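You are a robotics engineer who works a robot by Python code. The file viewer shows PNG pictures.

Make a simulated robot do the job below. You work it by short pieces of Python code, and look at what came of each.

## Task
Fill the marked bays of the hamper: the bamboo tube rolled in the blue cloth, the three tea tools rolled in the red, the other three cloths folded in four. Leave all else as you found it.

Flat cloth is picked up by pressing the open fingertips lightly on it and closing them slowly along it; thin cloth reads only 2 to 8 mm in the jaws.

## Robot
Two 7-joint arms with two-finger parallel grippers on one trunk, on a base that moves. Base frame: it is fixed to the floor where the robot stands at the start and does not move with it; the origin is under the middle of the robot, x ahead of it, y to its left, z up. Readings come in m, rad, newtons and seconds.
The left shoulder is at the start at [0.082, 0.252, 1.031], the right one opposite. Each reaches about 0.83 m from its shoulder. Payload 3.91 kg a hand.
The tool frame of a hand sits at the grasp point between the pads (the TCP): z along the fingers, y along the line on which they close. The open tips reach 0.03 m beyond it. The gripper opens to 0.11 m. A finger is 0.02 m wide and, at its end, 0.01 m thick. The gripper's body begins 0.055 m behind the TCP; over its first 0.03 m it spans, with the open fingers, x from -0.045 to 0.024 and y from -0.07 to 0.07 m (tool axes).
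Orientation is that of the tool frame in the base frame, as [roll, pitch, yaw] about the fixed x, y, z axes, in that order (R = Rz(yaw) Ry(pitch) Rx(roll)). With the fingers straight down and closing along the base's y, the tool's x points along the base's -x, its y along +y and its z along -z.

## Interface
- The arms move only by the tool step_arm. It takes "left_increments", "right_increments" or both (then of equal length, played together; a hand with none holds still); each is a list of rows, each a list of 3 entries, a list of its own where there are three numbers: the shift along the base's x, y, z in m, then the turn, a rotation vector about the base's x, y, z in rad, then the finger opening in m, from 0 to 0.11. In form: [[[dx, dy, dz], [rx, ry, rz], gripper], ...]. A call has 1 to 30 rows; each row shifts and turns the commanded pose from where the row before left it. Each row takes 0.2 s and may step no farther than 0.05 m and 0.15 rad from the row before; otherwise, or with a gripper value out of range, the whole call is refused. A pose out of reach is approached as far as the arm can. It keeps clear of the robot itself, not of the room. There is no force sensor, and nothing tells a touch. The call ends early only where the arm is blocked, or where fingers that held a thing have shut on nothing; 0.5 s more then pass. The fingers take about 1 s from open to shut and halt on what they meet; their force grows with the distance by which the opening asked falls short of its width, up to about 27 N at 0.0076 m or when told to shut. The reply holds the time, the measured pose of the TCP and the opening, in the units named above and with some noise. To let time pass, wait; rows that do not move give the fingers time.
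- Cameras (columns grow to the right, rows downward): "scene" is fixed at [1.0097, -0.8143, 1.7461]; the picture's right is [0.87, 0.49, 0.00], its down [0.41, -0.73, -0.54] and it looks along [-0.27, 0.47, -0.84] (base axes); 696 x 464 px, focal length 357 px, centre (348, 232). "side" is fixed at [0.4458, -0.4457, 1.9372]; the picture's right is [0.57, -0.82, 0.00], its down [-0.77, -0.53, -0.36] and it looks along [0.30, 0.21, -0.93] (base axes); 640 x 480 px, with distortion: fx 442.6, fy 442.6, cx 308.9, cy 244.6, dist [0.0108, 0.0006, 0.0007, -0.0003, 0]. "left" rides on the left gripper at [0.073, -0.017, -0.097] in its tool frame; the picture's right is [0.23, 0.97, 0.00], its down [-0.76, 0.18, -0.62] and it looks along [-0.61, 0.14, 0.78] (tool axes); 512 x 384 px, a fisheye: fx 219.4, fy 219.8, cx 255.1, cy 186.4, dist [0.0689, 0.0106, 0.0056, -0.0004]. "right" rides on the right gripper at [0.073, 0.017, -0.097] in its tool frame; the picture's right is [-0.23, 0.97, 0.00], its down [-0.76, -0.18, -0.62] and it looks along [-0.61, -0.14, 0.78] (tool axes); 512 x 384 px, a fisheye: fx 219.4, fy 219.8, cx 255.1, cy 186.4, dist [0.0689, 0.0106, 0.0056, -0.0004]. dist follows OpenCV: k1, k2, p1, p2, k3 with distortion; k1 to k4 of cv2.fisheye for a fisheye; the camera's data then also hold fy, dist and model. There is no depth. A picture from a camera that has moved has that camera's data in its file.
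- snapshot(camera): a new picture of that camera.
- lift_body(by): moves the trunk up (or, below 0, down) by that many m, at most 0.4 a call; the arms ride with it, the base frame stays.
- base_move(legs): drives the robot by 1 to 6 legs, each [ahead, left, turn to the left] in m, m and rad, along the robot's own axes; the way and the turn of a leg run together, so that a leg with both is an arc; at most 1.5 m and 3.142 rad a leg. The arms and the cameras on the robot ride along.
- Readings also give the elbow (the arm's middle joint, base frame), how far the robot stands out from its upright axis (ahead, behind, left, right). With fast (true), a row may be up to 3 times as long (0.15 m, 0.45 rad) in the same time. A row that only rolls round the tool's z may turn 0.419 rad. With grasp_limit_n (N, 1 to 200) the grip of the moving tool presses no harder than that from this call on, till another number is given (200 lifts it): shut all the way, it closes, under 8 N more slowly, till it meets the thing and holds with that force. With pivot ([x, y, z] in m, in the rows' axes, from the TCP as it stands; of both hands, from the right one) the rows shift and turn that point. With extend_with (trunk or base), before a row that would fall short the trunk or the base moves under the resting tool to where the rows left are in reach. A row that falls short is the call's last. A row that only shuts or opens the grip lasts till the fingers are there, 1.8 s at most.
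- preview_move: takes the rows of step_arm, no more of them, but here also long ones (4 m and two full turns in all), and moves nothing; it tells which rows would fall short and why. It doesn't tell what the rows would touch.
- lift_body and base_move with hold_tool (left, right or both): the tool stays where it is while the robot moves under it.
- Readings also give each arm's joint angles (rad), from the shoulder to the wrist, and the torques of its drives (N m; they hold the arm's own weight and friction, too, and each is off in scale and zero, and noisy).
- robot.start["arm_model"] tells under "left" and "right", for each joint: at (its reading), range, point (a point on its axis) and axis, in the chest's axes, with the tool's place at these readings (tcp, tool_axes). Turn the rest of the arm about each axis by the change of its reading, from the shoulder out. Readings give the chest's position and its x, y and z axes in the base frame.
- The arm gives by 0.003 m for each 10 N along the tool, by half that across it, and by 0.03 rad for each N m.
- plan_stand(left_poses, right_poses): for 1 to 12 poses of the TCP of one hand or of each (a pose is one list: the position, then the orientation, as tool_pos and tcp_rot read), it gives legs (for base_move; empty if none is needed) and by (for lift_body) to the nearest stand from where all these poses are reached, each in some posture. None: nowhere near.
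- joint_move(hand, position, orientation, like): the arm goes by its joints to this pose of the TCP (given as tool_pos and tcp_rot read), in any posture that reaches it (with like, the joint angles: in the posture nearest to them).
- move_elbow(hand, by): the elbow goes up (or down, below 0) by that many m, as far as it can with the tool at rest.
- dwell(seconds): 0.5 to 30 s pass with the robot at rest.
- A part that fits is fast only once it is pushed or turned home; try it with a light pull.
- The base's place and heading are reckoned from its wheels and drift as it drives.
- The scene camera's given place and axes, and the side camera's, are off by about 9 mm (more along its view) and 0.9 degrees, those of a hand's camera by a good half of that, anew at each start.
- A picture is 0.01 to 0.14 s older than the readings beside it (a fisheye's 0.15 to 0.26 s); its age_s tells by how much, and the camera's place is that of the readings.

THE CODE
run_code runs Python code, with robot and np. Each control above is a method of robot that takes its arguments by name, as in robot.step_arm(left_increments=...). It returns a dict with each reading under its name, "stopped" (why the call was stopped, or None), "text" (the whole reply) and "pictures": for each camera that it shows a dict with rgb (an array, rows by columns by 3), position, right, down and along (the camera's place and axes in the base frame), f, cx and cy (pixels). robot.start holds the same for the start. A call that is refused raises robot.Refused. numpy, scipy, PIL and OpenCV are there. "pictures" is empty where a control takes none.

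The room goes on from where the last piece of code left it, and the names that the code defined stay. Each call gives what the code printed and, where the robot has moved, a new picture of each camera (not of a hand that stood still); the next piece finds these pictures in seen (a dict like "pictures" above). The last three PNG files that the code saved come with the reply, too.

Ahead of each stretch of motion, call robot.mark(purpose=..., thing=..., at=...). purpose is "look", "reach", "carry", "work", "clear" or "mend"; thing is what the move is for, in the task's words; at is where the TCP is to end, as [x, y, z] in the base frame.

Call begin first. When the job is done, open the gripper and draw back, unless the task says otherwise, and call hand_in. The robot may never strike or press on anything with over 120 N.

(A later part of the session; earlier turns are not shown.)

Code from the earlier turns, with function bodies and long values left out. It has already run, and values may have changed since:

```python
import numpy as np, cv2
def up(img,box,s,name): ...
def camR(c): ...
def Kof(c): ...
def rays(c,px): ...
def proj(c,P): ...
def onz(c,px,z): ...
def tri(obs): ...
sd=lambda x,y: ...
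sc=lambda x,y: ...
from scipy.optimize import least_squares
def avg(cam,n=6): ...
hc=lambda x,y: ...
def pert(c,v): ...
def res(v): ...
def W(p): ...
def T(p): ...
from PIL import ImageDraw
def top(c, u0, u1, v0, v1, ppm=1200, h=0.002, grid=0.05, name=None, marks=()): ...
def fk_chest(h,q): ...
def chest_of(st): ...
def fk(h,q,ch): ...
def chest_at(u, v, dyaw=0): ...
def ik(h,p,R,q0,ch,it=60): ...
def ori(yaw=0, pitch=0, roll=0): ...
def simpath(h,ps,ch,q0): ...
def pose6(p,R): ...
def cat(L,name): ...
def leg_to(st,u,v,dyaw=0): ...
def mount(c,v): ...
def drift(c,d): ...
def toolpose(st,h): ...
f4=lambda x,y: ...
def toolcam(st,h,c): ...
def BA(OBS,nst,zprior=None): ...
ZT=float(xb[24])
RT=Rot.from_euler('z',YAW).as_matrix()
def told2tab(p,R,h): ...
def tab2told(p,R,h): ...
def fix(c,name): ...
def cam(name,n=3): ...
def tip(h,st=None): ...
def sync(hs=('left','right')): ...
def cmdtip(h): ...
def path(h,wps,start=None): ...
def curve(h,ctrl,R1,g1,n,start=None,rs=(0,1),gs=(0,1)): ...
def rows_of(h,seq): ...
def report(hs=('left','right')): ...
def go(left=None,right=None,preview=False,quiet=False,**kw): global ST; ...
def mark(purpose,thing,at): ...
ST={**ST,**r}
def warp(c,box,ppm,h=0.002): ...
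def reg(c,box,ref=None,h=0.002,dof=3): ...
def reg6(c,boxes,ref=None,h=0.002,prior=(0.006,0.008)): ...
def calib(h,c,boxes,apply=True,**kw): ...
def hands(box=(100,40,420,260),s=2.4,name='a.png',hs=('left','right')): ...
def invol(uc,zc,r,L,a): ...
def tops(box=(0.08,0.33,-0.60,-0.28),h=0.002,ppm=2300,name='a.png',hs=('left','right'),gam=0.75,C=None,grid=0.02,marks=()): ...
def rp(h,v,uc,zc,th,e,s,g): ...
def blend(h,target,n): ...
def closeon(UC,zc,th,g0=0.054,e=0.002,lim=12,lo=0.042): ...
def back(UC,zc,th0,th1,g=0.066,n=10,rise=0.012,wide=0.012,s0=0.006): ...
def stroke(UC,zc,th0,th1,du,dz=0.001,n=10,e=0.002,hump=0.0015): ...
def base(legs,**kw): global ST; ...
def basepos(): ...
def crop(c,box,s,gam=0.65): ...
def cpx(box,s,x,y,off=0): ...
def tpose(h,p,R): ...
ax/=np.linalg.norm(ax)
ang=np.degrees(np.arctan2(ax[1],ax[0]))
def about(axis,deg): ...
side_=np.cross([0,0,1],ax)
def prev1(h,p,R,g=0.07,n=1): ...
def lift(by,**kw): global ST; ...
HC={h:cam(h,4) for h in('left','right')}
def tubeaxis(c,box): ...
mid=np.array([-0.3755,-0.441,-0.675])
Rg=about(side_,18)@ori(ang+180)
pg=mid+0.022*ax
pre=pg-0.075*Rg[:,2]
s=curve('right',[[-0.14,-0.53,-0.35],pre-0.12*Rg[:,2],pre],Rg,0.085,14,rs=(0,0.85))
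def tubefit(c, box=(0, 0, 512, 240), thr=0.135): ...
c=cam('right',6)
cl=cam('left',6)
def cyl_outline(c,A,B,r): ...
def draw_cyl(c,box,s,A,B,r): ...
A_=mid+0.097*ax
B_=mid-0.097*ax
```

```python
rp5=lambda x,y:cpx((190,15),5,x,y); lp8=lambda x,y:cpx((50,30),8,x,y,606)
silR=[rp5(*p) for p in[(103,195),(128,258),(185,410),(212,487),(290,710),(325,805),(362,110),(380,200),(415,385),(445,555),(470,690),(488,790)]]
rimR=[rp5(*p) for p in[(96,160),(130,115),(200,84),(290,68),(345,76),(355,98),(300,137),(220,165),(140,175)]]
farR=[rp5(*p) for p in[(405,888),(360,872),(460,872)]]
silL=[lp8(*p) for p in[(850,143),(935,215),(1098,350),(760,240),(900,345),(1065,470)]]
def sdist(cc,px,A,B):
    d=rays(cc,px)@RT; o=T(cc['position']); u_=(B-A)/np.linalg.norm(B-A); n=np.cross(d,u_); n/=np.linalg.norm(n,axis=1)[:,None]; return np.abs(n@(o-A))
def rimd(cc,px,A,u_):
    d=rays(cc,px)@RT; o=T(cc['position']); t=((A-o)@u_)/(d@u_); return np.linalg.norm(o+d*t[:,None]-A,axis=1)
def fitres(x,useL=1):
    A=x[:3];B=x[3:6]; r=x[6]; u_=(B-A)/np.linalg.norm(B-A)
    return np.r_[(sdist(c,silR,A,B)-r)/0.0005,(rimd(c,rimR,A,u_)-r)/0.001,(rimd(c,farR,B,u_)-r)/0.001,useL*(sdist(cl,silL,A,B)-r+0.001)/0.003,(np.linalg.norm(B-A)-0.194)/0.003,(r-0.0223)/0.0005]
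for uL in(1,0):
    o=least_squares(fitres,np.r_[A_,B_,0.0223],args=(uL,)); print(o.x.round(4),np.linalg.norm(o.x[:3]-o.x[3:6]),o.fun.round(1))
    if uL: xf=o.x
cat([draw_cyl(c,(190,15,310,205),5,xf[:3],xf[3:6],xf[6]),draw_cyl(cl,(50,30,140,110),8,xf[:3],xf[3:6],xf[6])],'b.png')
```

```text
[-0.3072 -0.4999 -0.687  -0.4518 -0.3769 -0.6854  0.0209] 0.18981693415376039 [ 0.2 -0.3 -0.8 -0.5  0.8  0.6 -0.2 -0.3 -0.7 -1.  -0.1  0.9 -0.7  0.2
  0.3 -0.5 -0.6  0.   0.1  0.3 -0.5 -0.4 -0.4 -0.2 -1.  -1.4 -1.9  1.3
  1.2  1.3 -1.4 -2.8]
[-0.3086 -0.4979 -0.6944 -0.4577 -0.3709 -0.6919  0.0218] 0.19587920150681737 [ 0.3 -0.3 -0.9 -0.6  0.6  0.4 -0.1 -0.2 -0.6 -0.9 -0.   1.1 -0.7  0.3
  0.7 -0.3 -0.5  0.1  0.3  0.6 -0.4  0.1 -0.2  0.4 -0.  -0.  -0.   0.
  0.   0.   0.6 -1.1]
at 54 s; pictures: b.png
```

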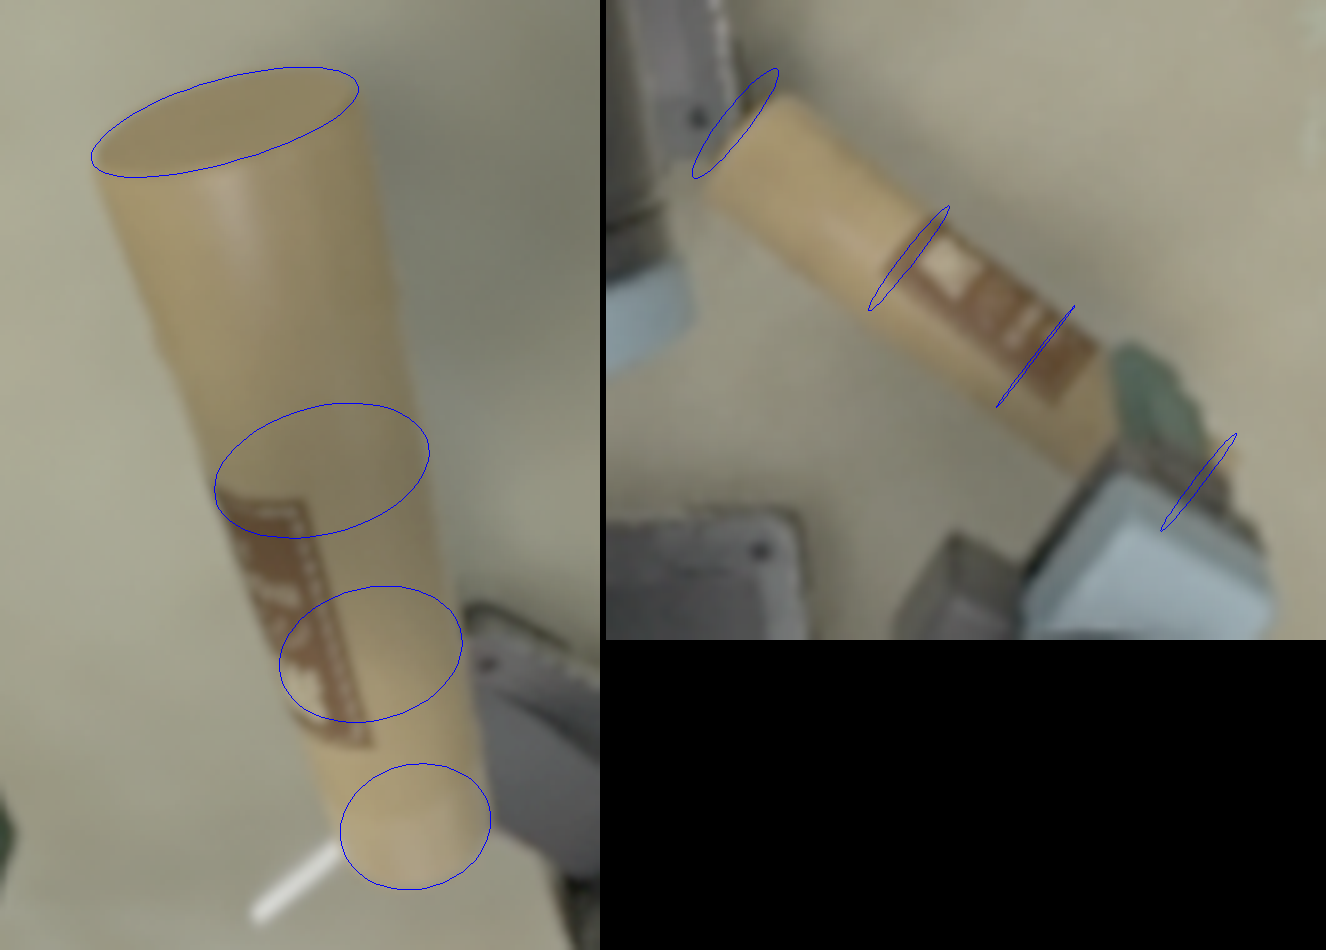

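```python
mid=np.array([-0.3825,-0.4355,-0.692]); pg=mid+0.028*ax
s=path('right',[(pg-0.03*Rg[:,2],None,0.075,2),(pg+0.007*Rg[:,2],None,0.072,2)])
r=go(right=s,preview=True)
if 'every row' in r['text']:
    go(right=s+[(s[-1][0],s[-1][1],0.0)],grasp_limit_n=20)
    HC=hands(hs=('right',),box=(60,0,460,280),s=3)
```

```text
right rows 4 max step 0.031 0.000
every row is in reach
clock 56.6 wall 2
right tip [-0.3624 -0.4523 -0.6992] err [ 0.2 -0.2 -0.7] rot err [ 0.1  0.1 -0. ] open 0.0438 q [ 1.36  0.13 -2.05  1.25  0.84 -0.72 -0.88] tau [6.83, -4.32, 3.42, 4.92, 0.18, 0.06, 0.04]
at 57 s; pictures: scene, right, side, a.png
```

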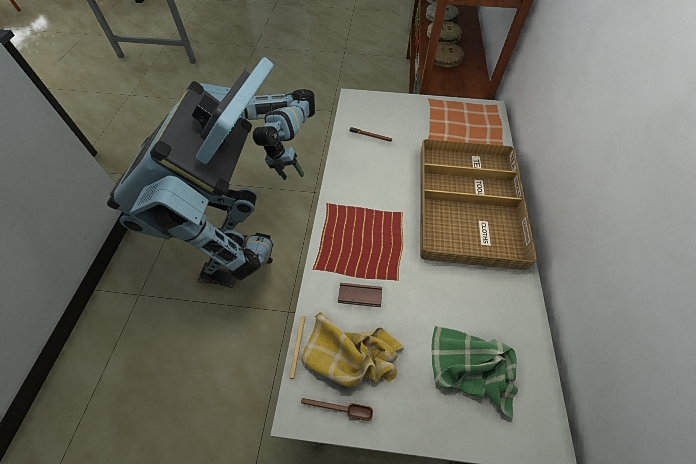

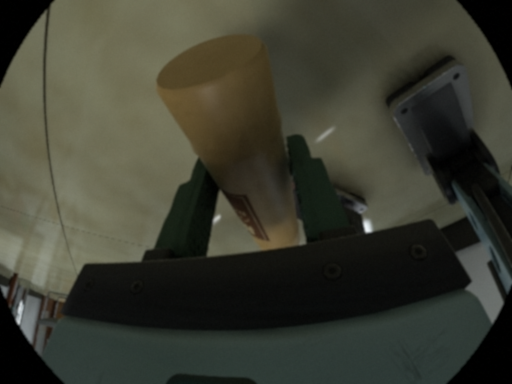

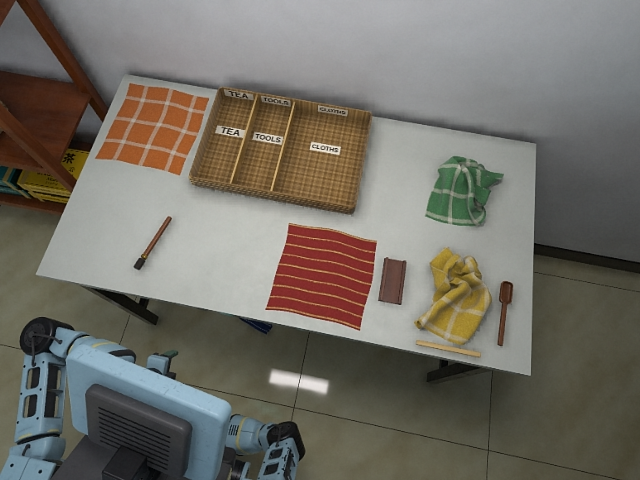

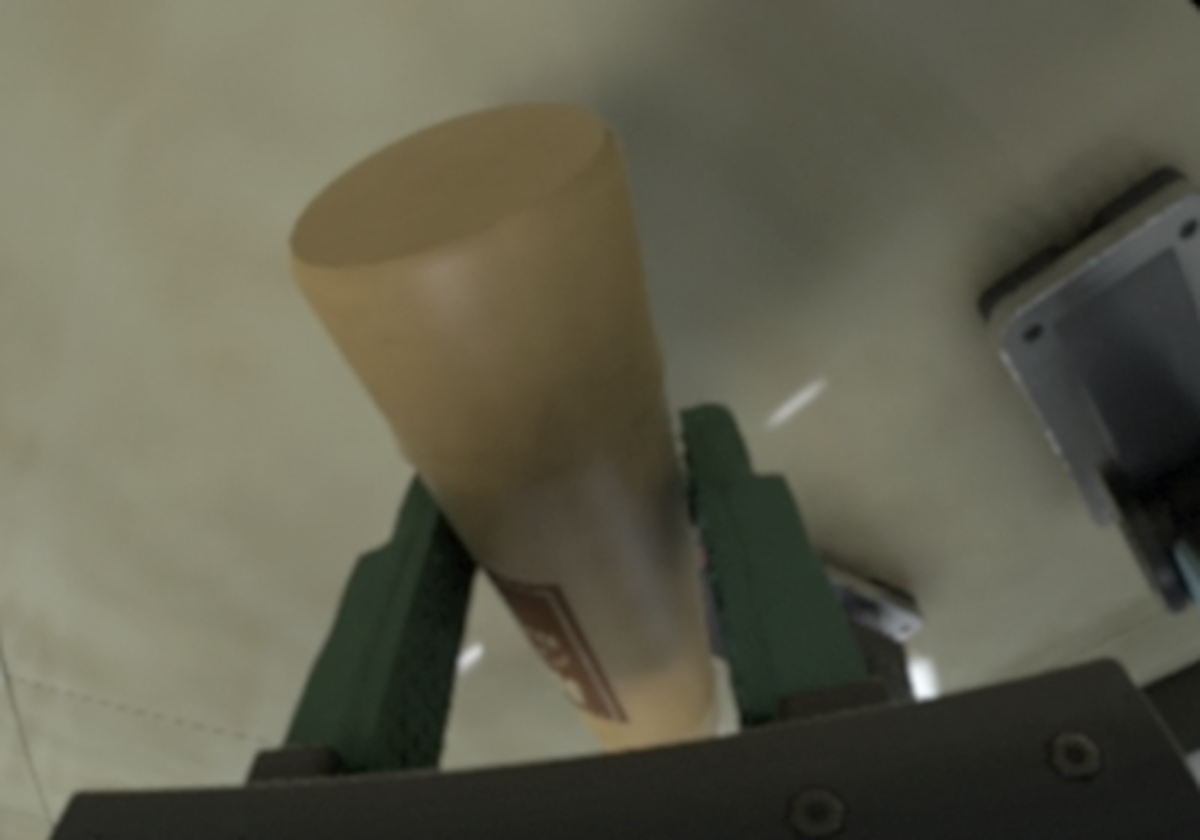

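```python
c=cam('right',4); p3=lambda x,y:cpx((60,0),3,x,y)
silR=[p3(*p) for p in[(305,292),(350,362),(412,465),(480,565),(590,725),(628,175),(650,300),(672,430),(690,530)]]
rimR=[p3(*p) for p in[(290,240),(345,172),(440,121),(540,101),(600,115),(608,140),(540,200),(430,250),(330,267)]]
def fr(x):
    A=x[:3];B=x[3:6]; r=0.0218; u_=(B-A)/np.linalg.norm(B-A)
    return np.r_[(sdist(c,silR,A,B)-r)/0.0005,(rimd(c,rimR,A,u_)-r)/0.001,(np.linalg.norm(B-A)-0.194)/0.003]
o=least_squares(fr,xf[:6]); print(o.x.round(4),o.fun.round(1))
p,R=tip('right'); TA=(o.x[:3]-p)@R; TB=(o.x[3:]-p)@R; print('in tool (from tip)',TA.round(4),TB.round(4),((TA+TB)/2).round(4))
a=cam('scene',2); bp=basepos(); print(bp,T(ST['chest position']))
def onv(cc,px,v):
    d=rays(cc,px)@RT; o=T(cc['position']); return o+d*((v-o[1])/d[:,1])[:,None]
q4=lambda x,y:cpx((60,60),4,x,y)
for nm,px in [('head bottom front',q4(598,405)),('head bottom back',q4(546,385)),('head top',q4(645,205)),('chest front corner',q4(672,510)),('shoulder box',q4(520,500))]:
    for w in(0.17,0.21): print(nm,w,(onv(a,px,bp[1]-w)[0]-[bp[0],bp[1],-ZT]).round(3))
print((T(tri([(a,q4(640,200)),(cam('side',1),(228,406))])[0])-[bp[0],bp[1],-ZT]).round(3))
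```

```text
[-0.3071 -0.4962 -0.6892 -0.4576 -0.3739 -0.6856] [ 0.5  0.1  1.   0.2 -0.7  1.4  0.4 -0.6 -0.6 -1.  -0.8  0.4 -0.2 -0.5
 -0.2 -0.4 -0.2 -0.8 -0. ]
in tool (from tip) [ 0.064  -0.0019 -0.0315] [-0.1214  0.001   0.0255] [-0.0287 -0.0005 -0.003 ]
[-0.58524902 -0.46128686  0.00467244] [-0.46196656 -0.4562286   0.01539746]
head bottom front 0.17 [ 0.273 -0.17   0.968]
head bottom front 0.21 [ 0.301 -0.21   1.012]
head bottom back 0.17 [ 0.239 -0.17   0.984]
head bottom back 0.21 [ 0.269 -0.21   1.027]
head top 0.17 [ 0.364 -0.17   1.154]
head top 0.21 [ 0.387 -0.21   1.188]
chest front corner 0.17 [ 0.296 -0.17   0.853]
chest front corner 0.21 [ 0.323 -0.21   0.903]
shoulder box 0.17 [ 0.168 -0.17   0.847]
shoulder box 0.21 [ 0.201 -0.21   0.898]
[ 0.373 -0.186  1.172]
at 57 s; pictures: none, as the robot has not moved
```

```python
p,R=cmdtip('right')
sr=curve('right',[p+[0.03,-0.02,0.12],[-0.30,-0.74,-0.48]],ori(110,-10),0.0,13,rs=(0.25,1))
sl=curve('left',[[-0.16,-0.28,-0.35],[-0.16,-0.26,-0.59]],ori(0,20),0.05,13)
r=go(left=sl,right=sr,preview=True)
if 'every row' in r['text']:
    mark('mend','fallen blue cloth',[0.09,-0.53,-0.79])
    go(left=sl,right=sr); print('elbows',T(ST['left_elbow'])-[*basepos()[:2],-ZT],T(ST['right_elbow'])-[*basepos()[:2],-ZT],ST['stands out'])
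```

```text
left rows 13 max step 0.046 0.121
right rows 13 max step 0.039 0.060
every row is in reach
clock 59.7 wall 3
left tip [-0.1606 -0.26   -0.5907] err [-0.6 -0.  -0.7] rot err [0.1 0.2 0.3] open 0.0508 q [ 1.4   0.74 -1.68  1.82  0.18 -1.07  1.57] tau [8.91, 4.6, 5.15, 4.77, -0.21, -0.18, -0.11]
right tip [-0.2993 -0.7403 -0.4803] err [ 0.7 -0.3 -0.3] rot err [ 0.2  0.  -0.3] open 0.0438 q [ 1.78  1.12 -2.    2.28  0.85 -1.13 -0.54] tau [7.19, 4.1, 4.25, 4.78, 0.24, -0.17, 0.06]
elbows [0.27660617 0.46228827 0.5768    ] [ 0.27483873 -0.53315921  0.6939    ] [0.46, 0.32, 0.52, 0.61]
at 60 s; pictures: scene, right, left, side
```

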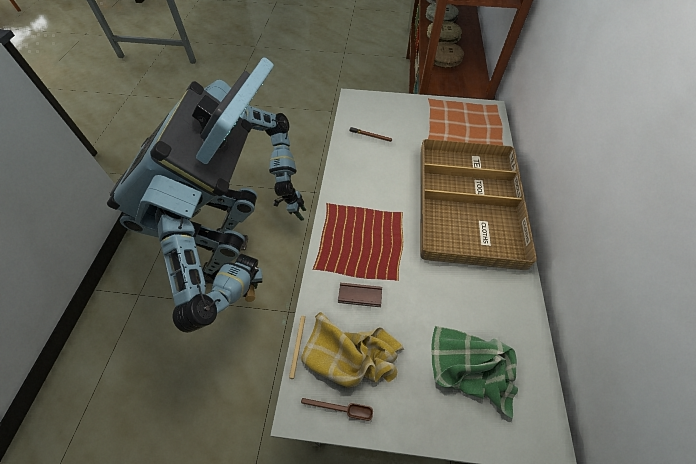

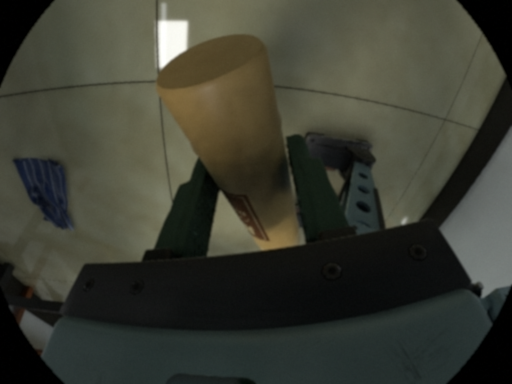

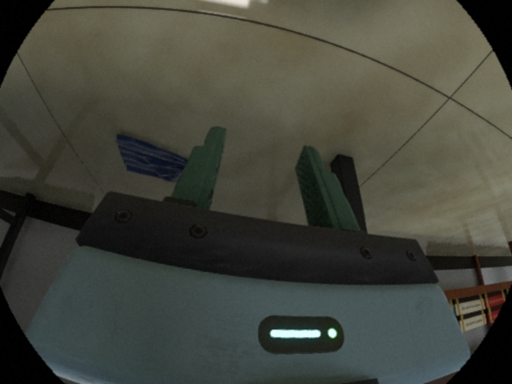

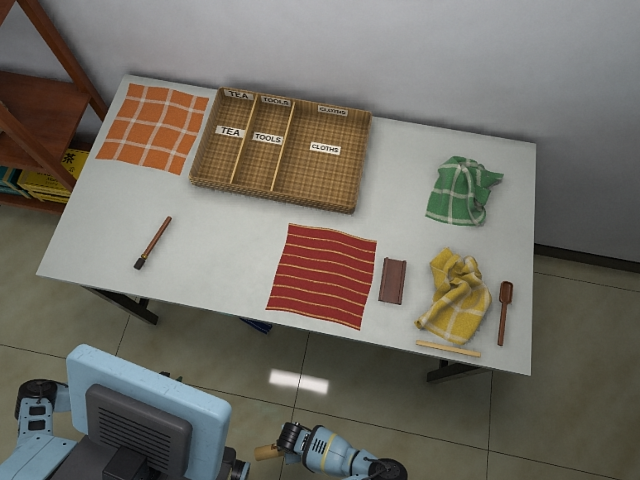

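```python
lift(-0.065)
bp=basepos(); print('elbows',T(ST['left_elbow'])-[*bp[:2],-ZT],T(ST['right_elbow'])-[*bp[:2],-ZT],T(ST['chest position'])-[*bp[:2],-ZT])
cp,cR=chest_of(ST)
# chest front corner, from its place in the chest's axes
R0=np.array([[0.691,0,0.723],[0,1,0],[-0.723,0,0.691]]); cc=R0.T@(np.array([0.305,-0.185,0.87])-[0.123,0,0.814]); print(T(cp+cR@cc)-[*bp[:2],-ZT])
```

```text
lift  None clock 61.0 chest [0.0911, -0.2516, 0.7608] [[0.6179, 0.2683, -0.739], [-0.3983, 0.9173, 0.0], [0.6779, 0.2943, 0.6737]] [-0.007, 0.508] [0.48, 0.31, 0.49, 0.61]
elbows [0.14527473 0.41925721 0.454     ] [ 0.21917717 -0.53659598  0.593     ] [0.13700415 0.00488621 0.7608    ]
[ 0.32185033 -0.17857096  0.8125015 ]
at 61 s; pictures: scene, right, left, side
```

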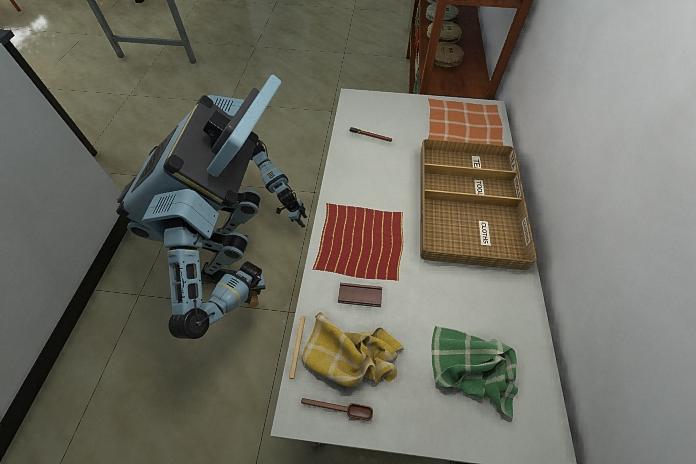

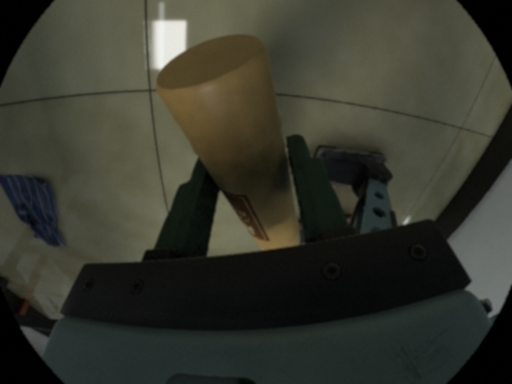

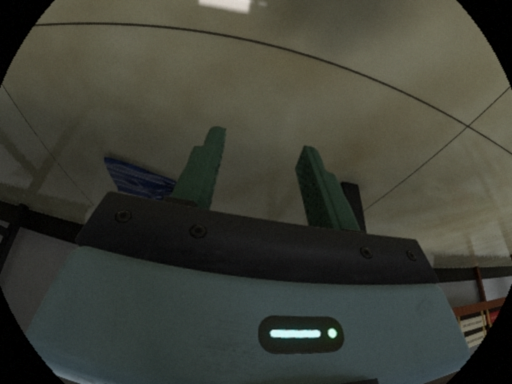

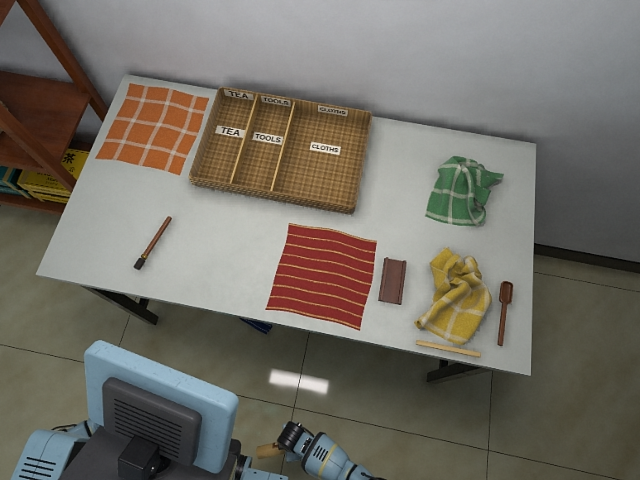

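```python
def goto(u,v,dyaw=0,**kw):
    bp=basepos(); d=np.array([u,v])-bp[:2]; c_,s_=np.cos(bp[2]),np.sin(bp[2]); d=np.array([c_*d[0]+s_*d[1],-s_*d[0]+c_*d[1]]); a_=dyaw-bp[2]
    if abs(a_)<0.02: a_=0.0
    else: d=np.linalg.solve(np.array([[np.sin(a_)/a_,-(1-np.cos(a_))/a_],[(1-np.cos(a_))/a_,np.sin(a_)/a_]]),d)
    return base([[float(d[0]),float(d[1]),float(a_)]],**kw)
goto(-0.385,-0.73); report()
HC={'left':cam('left',6)}
tops(box=(0.02,0.30,-0.62,-0.26),h=-ZT+0.003,ppm=3000,hs=('left',),gam=0.5)
crop(HC['left'],(120,40,420,240),4.5,0.5).save('b.png')
```

```text
base  None clock 63.9 [-0.389 -0.725  0.004]
left tip [ 0.0345 -0.5219 -0.6559] err [0. 0. 0.] rot err [0. 0. 0.] open 0.0508 q [ 0.76  0.57 -0.84  1.8   0.04 -1.11  0.96] tau [4.7, 5.12, 3.31, 6.26, -0.22, 0.25, -0.06]
right tip [-0.1045 -1.0021 -0.5457] err [0. 0. 0.] rot err [0. 0. 0.] open 0.0438 q [ 1.19  1.14 -1.35  2.27  0.76 -1.3  -0.71] tau [5.05, 7.27, 3.83, 5.89, 0.22, -0.19, 0.04]
at 64 s; pictures: scene, right, left, side, a.png, b.png
```

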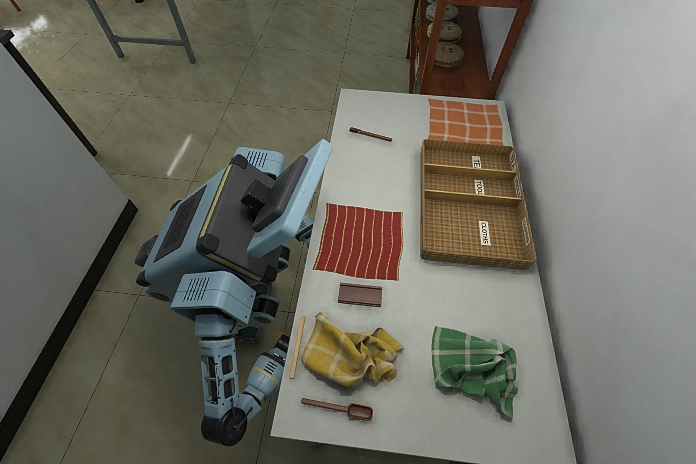

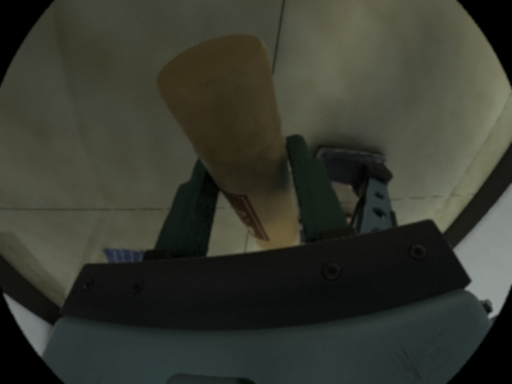

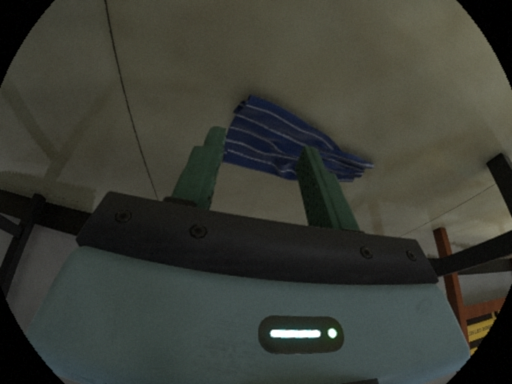

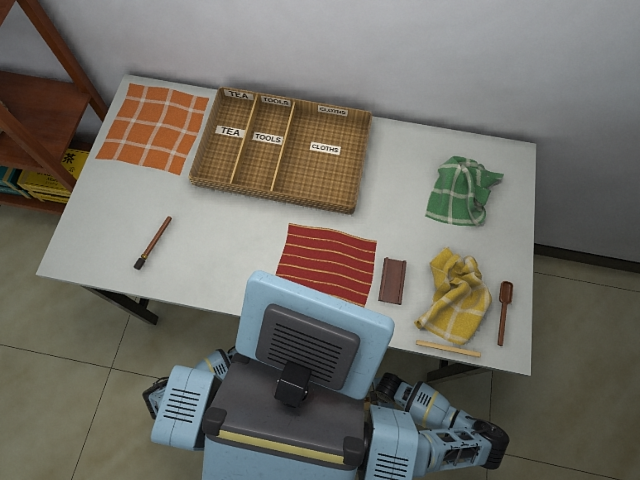

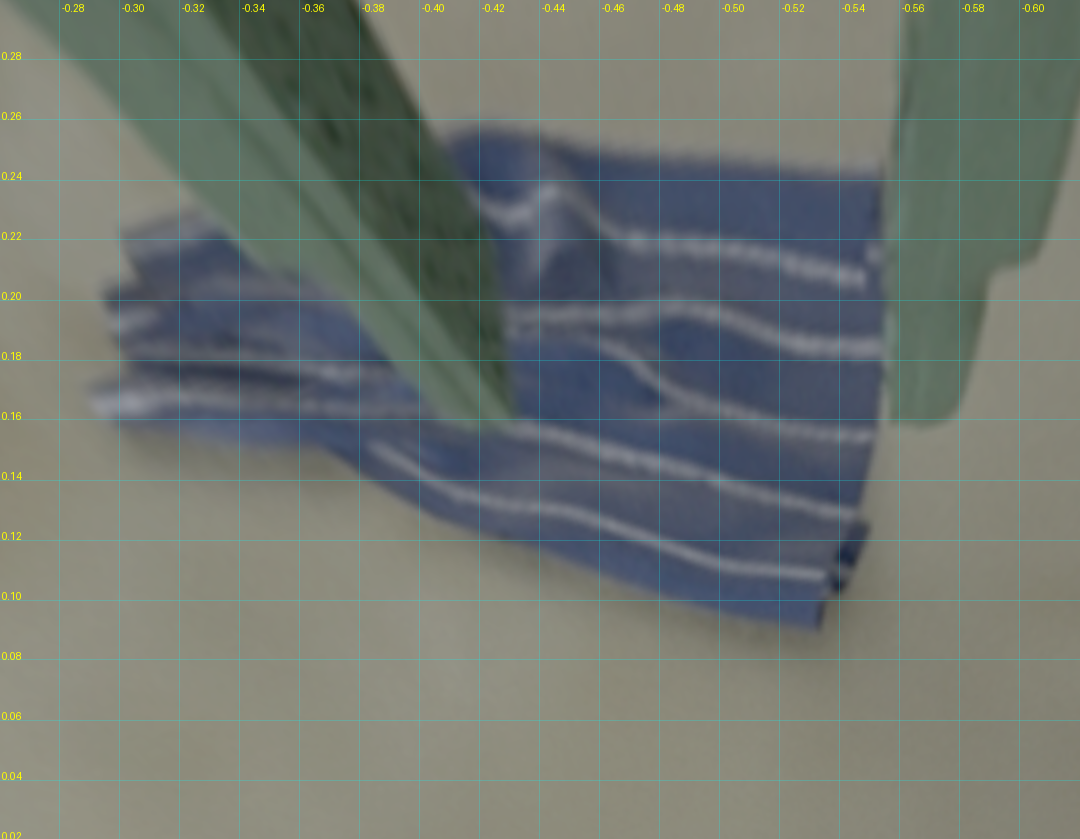

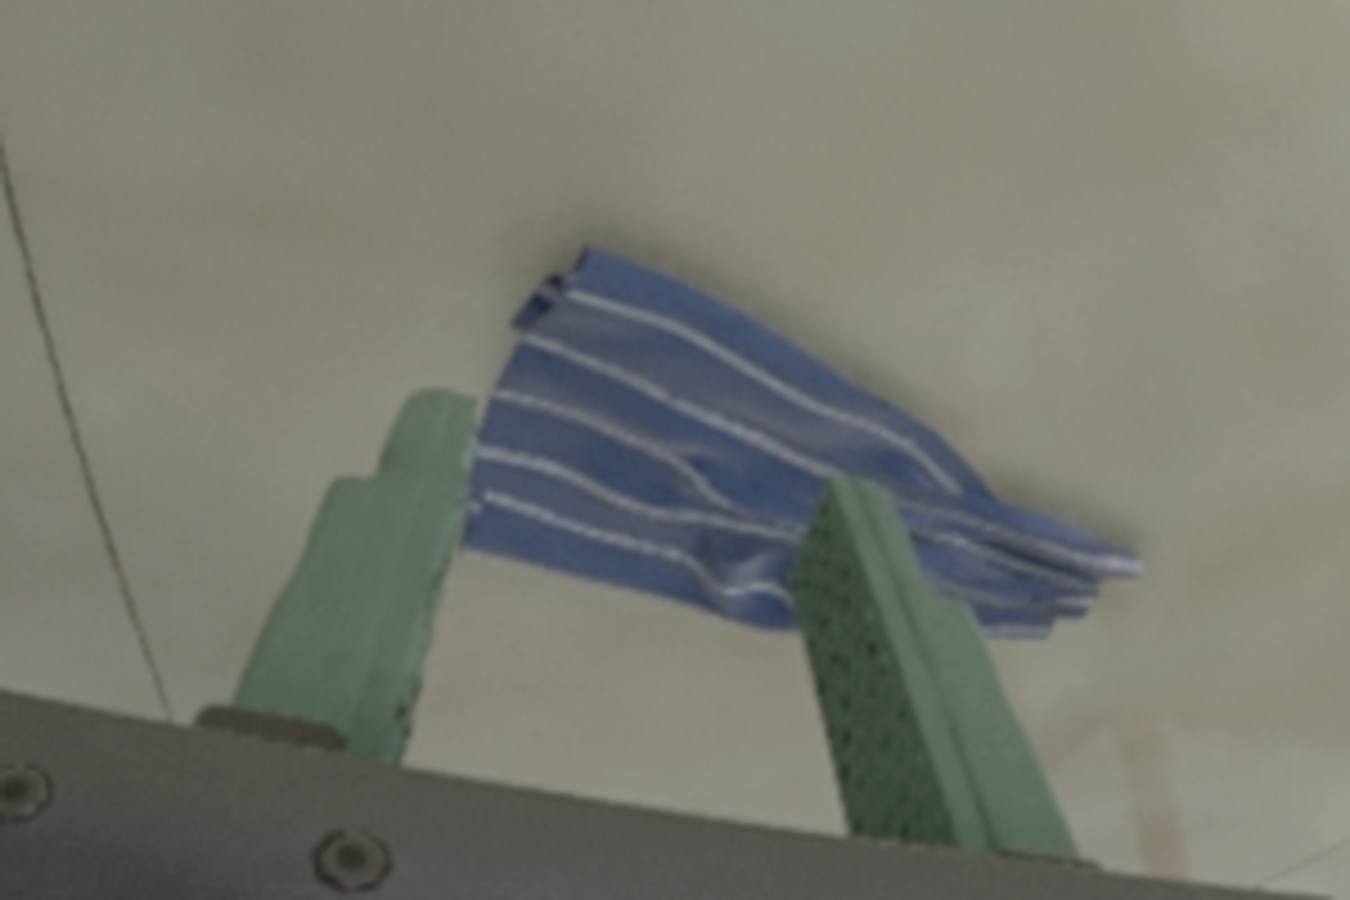

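```python
Rc=ori(-10,26)
s=curve('left',[[0.10,-0.52,-0.70],[0.112,-0.522,-ZT+0.02]],Rc,0.045,6)
s2=path('left',[([0.112,-0.522,-ZT+0.001],None,None,2)],start=s[-1])
r=go(left=s+s2,preview=True)
if 'every row' in r['text']:
    go(left=s); print(T(ST['left_elbow']))
    HC={'left':cam('left',6)}; tops(box=(0.04,0.28,-0.62,-0.40),h=-ZT+0.003,ppm=3500,hs=('left',),gam=0.5,marks=[[0.112,-0.522]]); crop(HC['left'],(120,40,420,240),4.5,0.5).save('b.png')
```

```text
left rows 8 max step 0.032 0.035
every row is in reach
clock 65.8 wall 2
left tip [ 0.1118 -0.5217 -0.7786] err [-0.2  0.3  0.4] rot err [-0.1 -0.1  0. ] open 0.0449 q [ 0.97  0.3  -0.89  1.03 -0.1  -0.6   0.83] tau [7.96, 2.2, 2.07, 4.93, -0.21, 0.07, -0.15]
[-0.17730379 -0.38590736 -0.37200254]
at 66 s; pictures: scene, left, side, a.png, b.png
```

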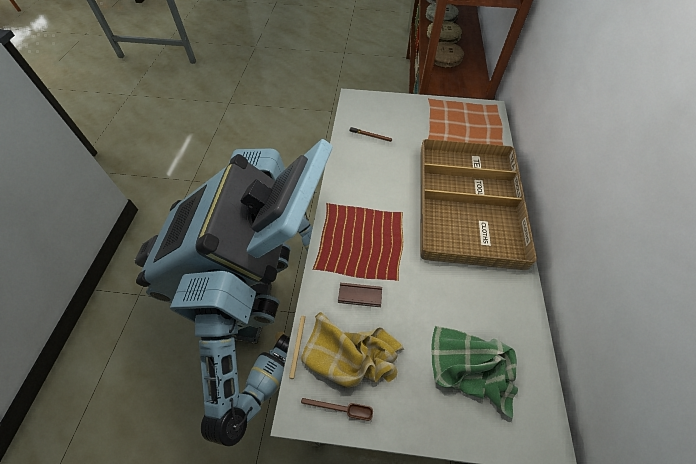

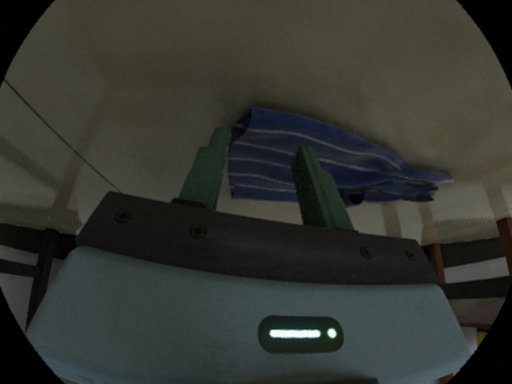

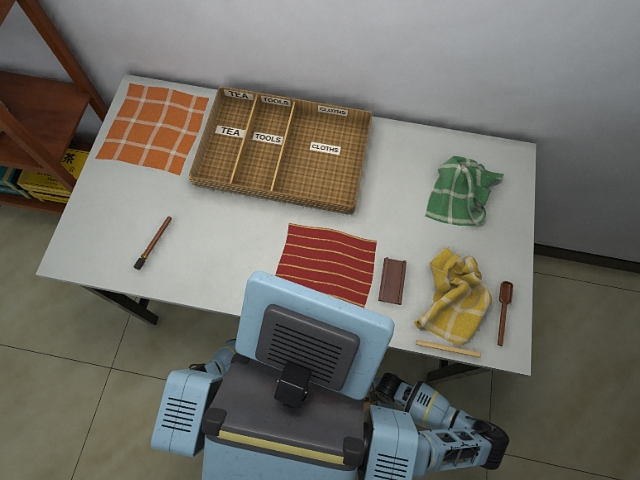

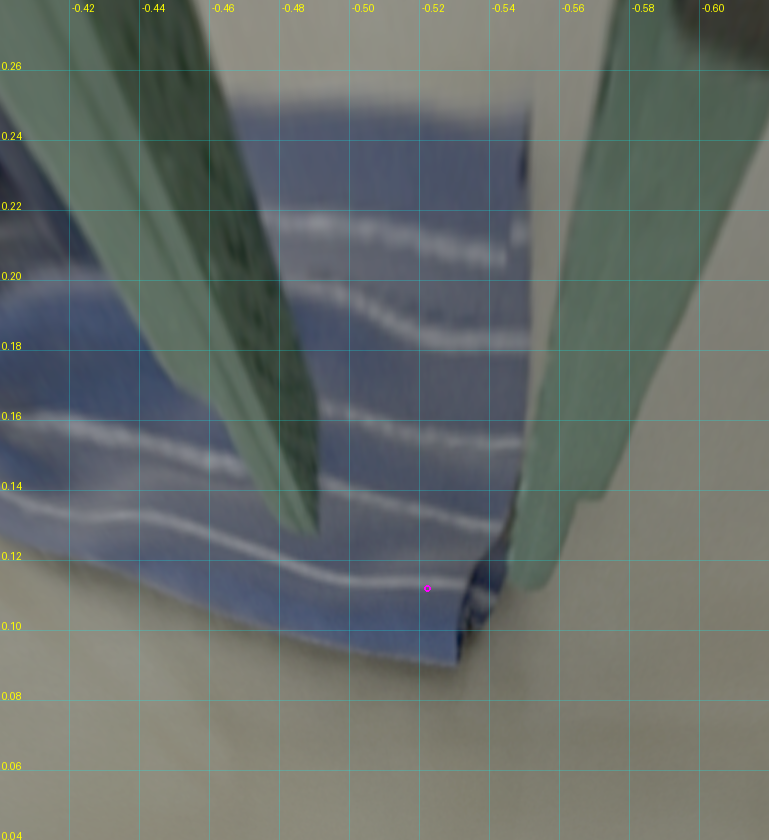

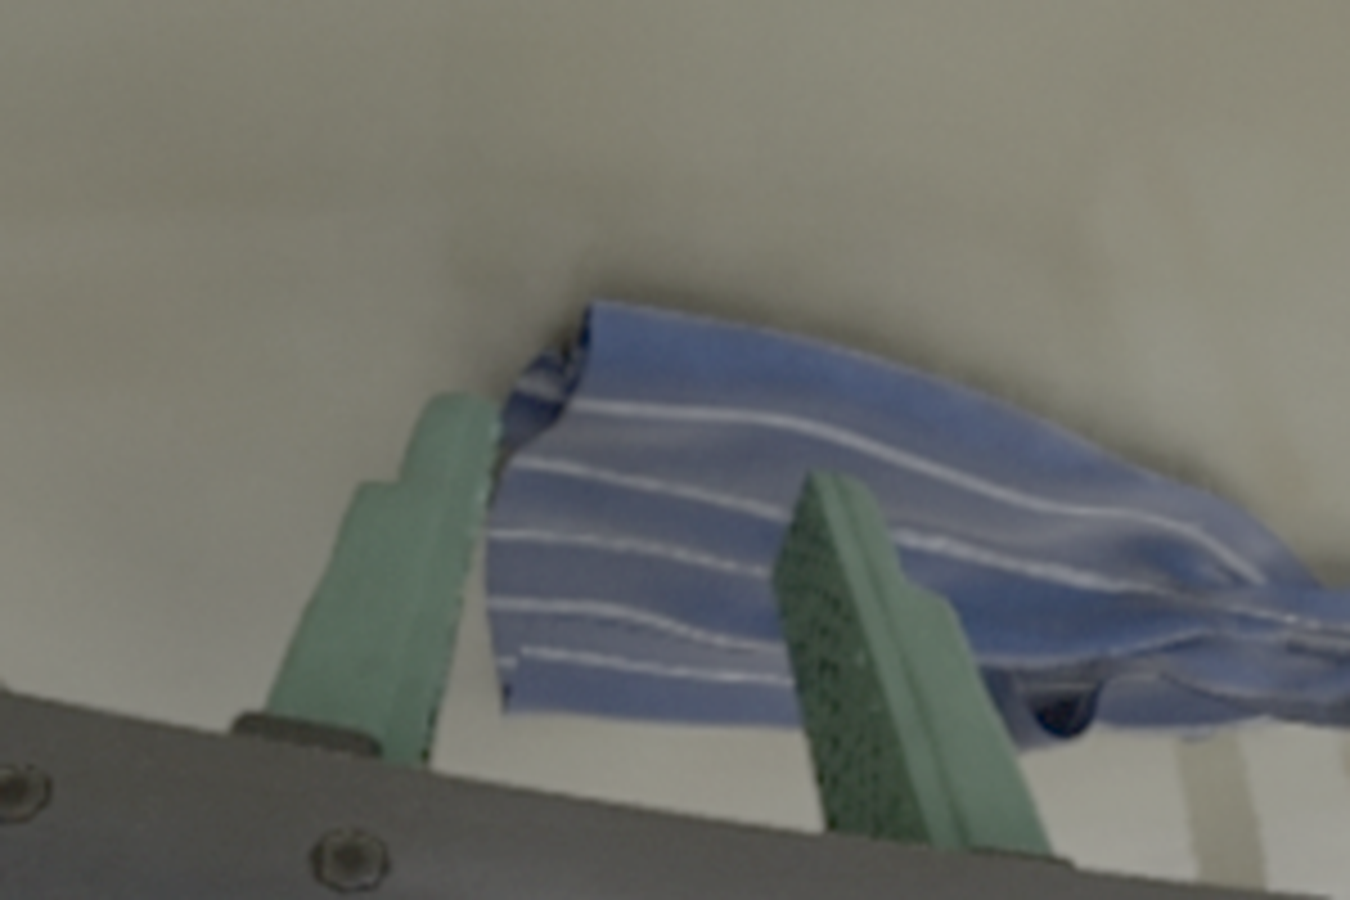

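```python
go(left=path('left',[([0.108,-0.517,-ZT+0.009],None,None,1),([0.108,-0.517,-ZT+0.003],None,None,2)]))
go(left=path('left',[(None,None,0.0,6),(None,None,None,1)]),grasp_limit_n=200)
HC=hands(hs=('left',),box=(120,40,420,240),s=4.5)
```

```text
clock 66.8 wall 2
left tip [ 0.1078 -0.5167 -0.7934] err [-0.2  0.3  2.6] rot err [-0.3 -0.1 -0.1] open 0.0447 q [ 0.98  0.28 -0.88  0.94 -0.12 -0.53  0.84] tau [7.74, 1.25, 1.79, 3.77, -0.14, 0.25, -0.22]
clock 69.8 wall 10
left tip [ 0.1083 -0.5165 -0.7947] err [0.3 0.5 1.3] rot err [ 0.2 -0.1  0.1] open 0.0024 q [ 0.99  0.28 -0.9   0.92 -0.14 -0.53  0.87] tau [7.03, 2.44, 2.16, 3.28, -0.12, 0.03, -0.11]
at 70 s; pictures: scene, left, side, a.png
```

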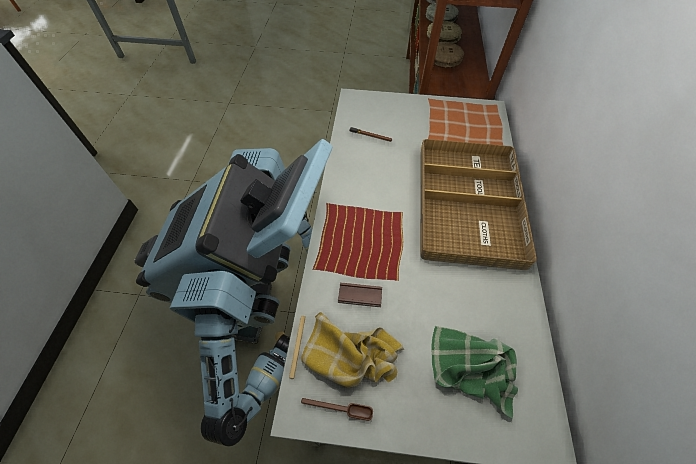

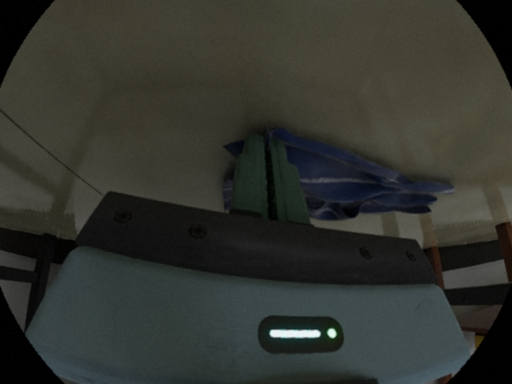

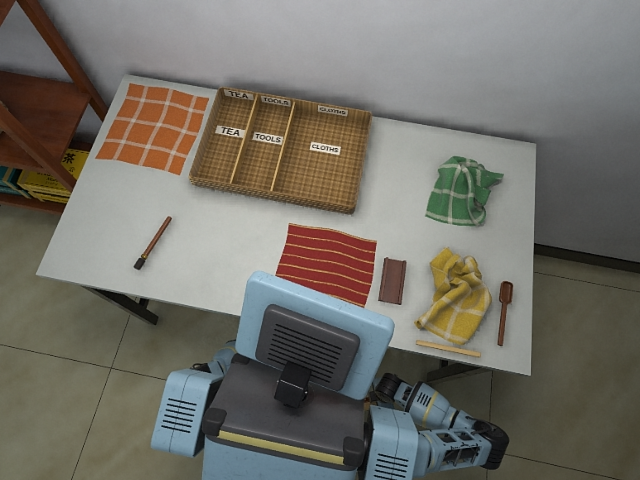

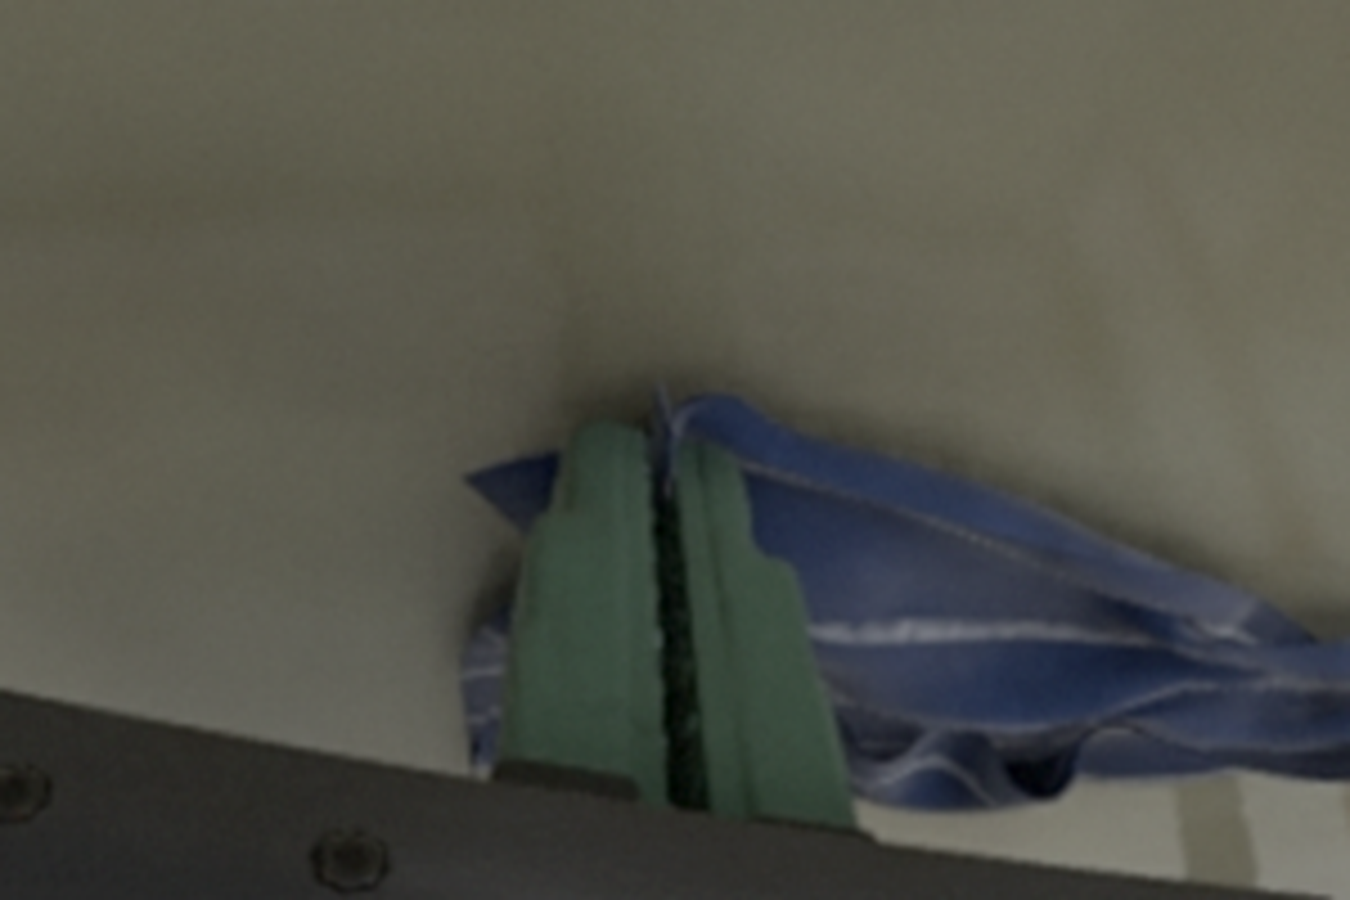

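```python
s=curve('left',[[0.10,-0.517,-0.65],[0.04,-0.52,-0.53]],ori(-10,20),0.0,9)
r=go(left=s,preview=True); assert 'every row' in r['text']
mark('mend','fallen blue cloth',[-0.2,-0.52,-0.25])
go(left=s); print(T(ST['left_elbow']))
assert ST['left_opening']>0.0012
goto(-0.64,-0.66)
lift(0.285); report()
```

```text
left rows 9 max step 0.041 0.012
every row is in reach
clock 72.1 wall 10
left tip [ 0.039  -0.5193 -0.5301] err [-1.   0.7 -0.1] rot err [ 0.1 -0.  -0.2] open 0.0024 q [ 0.85  0.73 -0.84  2.22  0.18 -1.45  0.84] tau [6.16, 5.59, 4.31, 6.7, -0.23, 0.06, -0.17]
[-0.21784905 -0.25921497 -0.31590254]
base  None clock 74.2 [-0.636 -0.662  0.004]
lift  None clock 78.3 chest [0.0545, -0.4835, 1.0425] [[0.7598, 0.3308, -0.5597], [-0.3991, 0.9169, 0.0001], [0.5133, 0.2233, 0.8287]] [-0.292, 0.222] [0.44, 0.32, 0.47, 0.6]
left tip [-0.205  -0.4559 -0.2465] err [0. 0. 0.] rot err [0. 0. 0.] open 0.0024 q [ 0.61  0.48 -0.56  2.04  0.2  -1.49  0.51] tau [8.25, 4.13, 4.23, 6.92, -0.33, 0.11, -0.16]
right tip [-0.3492 -0.9386 -0.2617] err [0. 0. 0.] rot err [0. 0. 0.] open 0.0438 q [ 0.9   1.02 -1.08  2.11  0.88 -1.42 -0.91] tau [7.34, 7.89, 5.45, 5.71, 0.17, -0.22, 0.04]
at 79 s; pictures: scene, right, left, side
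```

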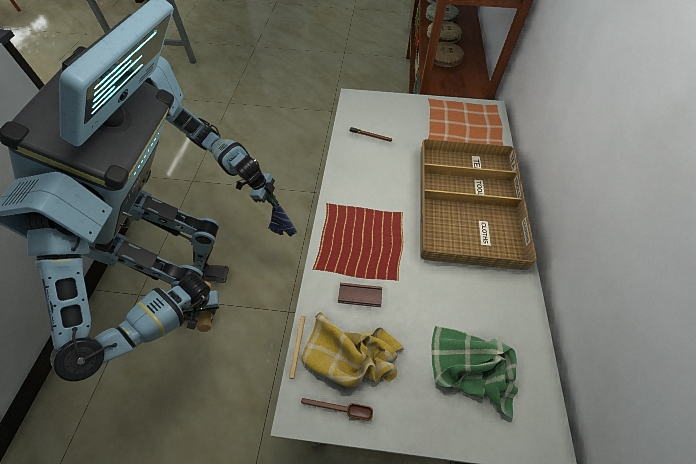

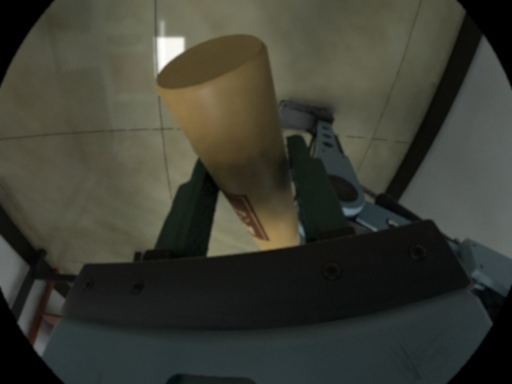

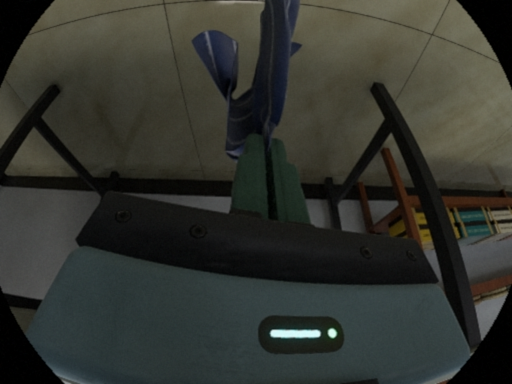

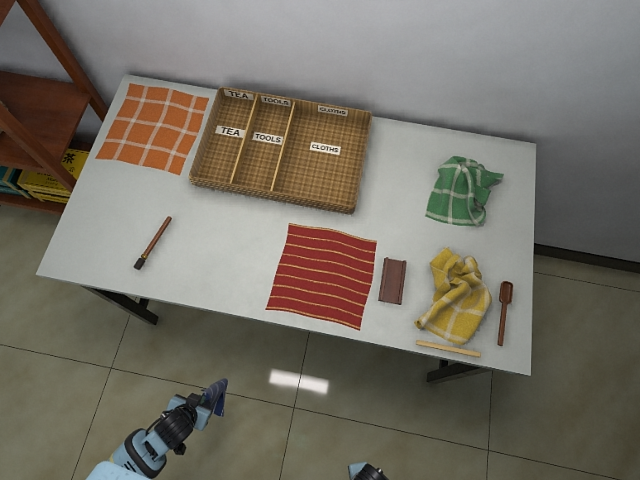

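```python
bp=basepos()
sl=curve('left',[[bp[0]+0.45,bp[1]+0.16,0.1],[bp[0]+0.45,bp[1]+0.12,0.39]],ori(0,50),0.0,19)
sr=curve('right',[[bp[0]+0.38,bp[1]-0.36,-0.05],[bp[0]+0.40,bp[1]-0.42,0.11]],ori(0,17),0.0,17)
r=go(left=sl,right=sr,preview=True)
if 'every row' in r['text']:
    mark('mend','fallen blue cloth and bamboo tube',[0.145,-0.928,0.1])
    go(left=sl,right=sr); print(T(ST['left_elbow']),T(ST['right_elbow']))
    a=cam('scene',3); b=cam('side',3)
    cat([crop(a,(150,0,350,220),3.6,0.7),crop(b,(60,280,300,480),3.2,0.7)],'a.png')
```

```text
left rows 19 max step 0.045 0.029
right rows 19 max step 0.033 0.115
left hand would fall short: row 14, 15, 16, 17, 18, 19 (row 14: the arm would meet the robot's body; short by 0.008 m and 0.0 rad; the last pose is in reach with the trunk moved by 0.15 m; with extend_with the robot looks for a place from which the rows are in reach)
at 79 s; pictures: scene, side
```

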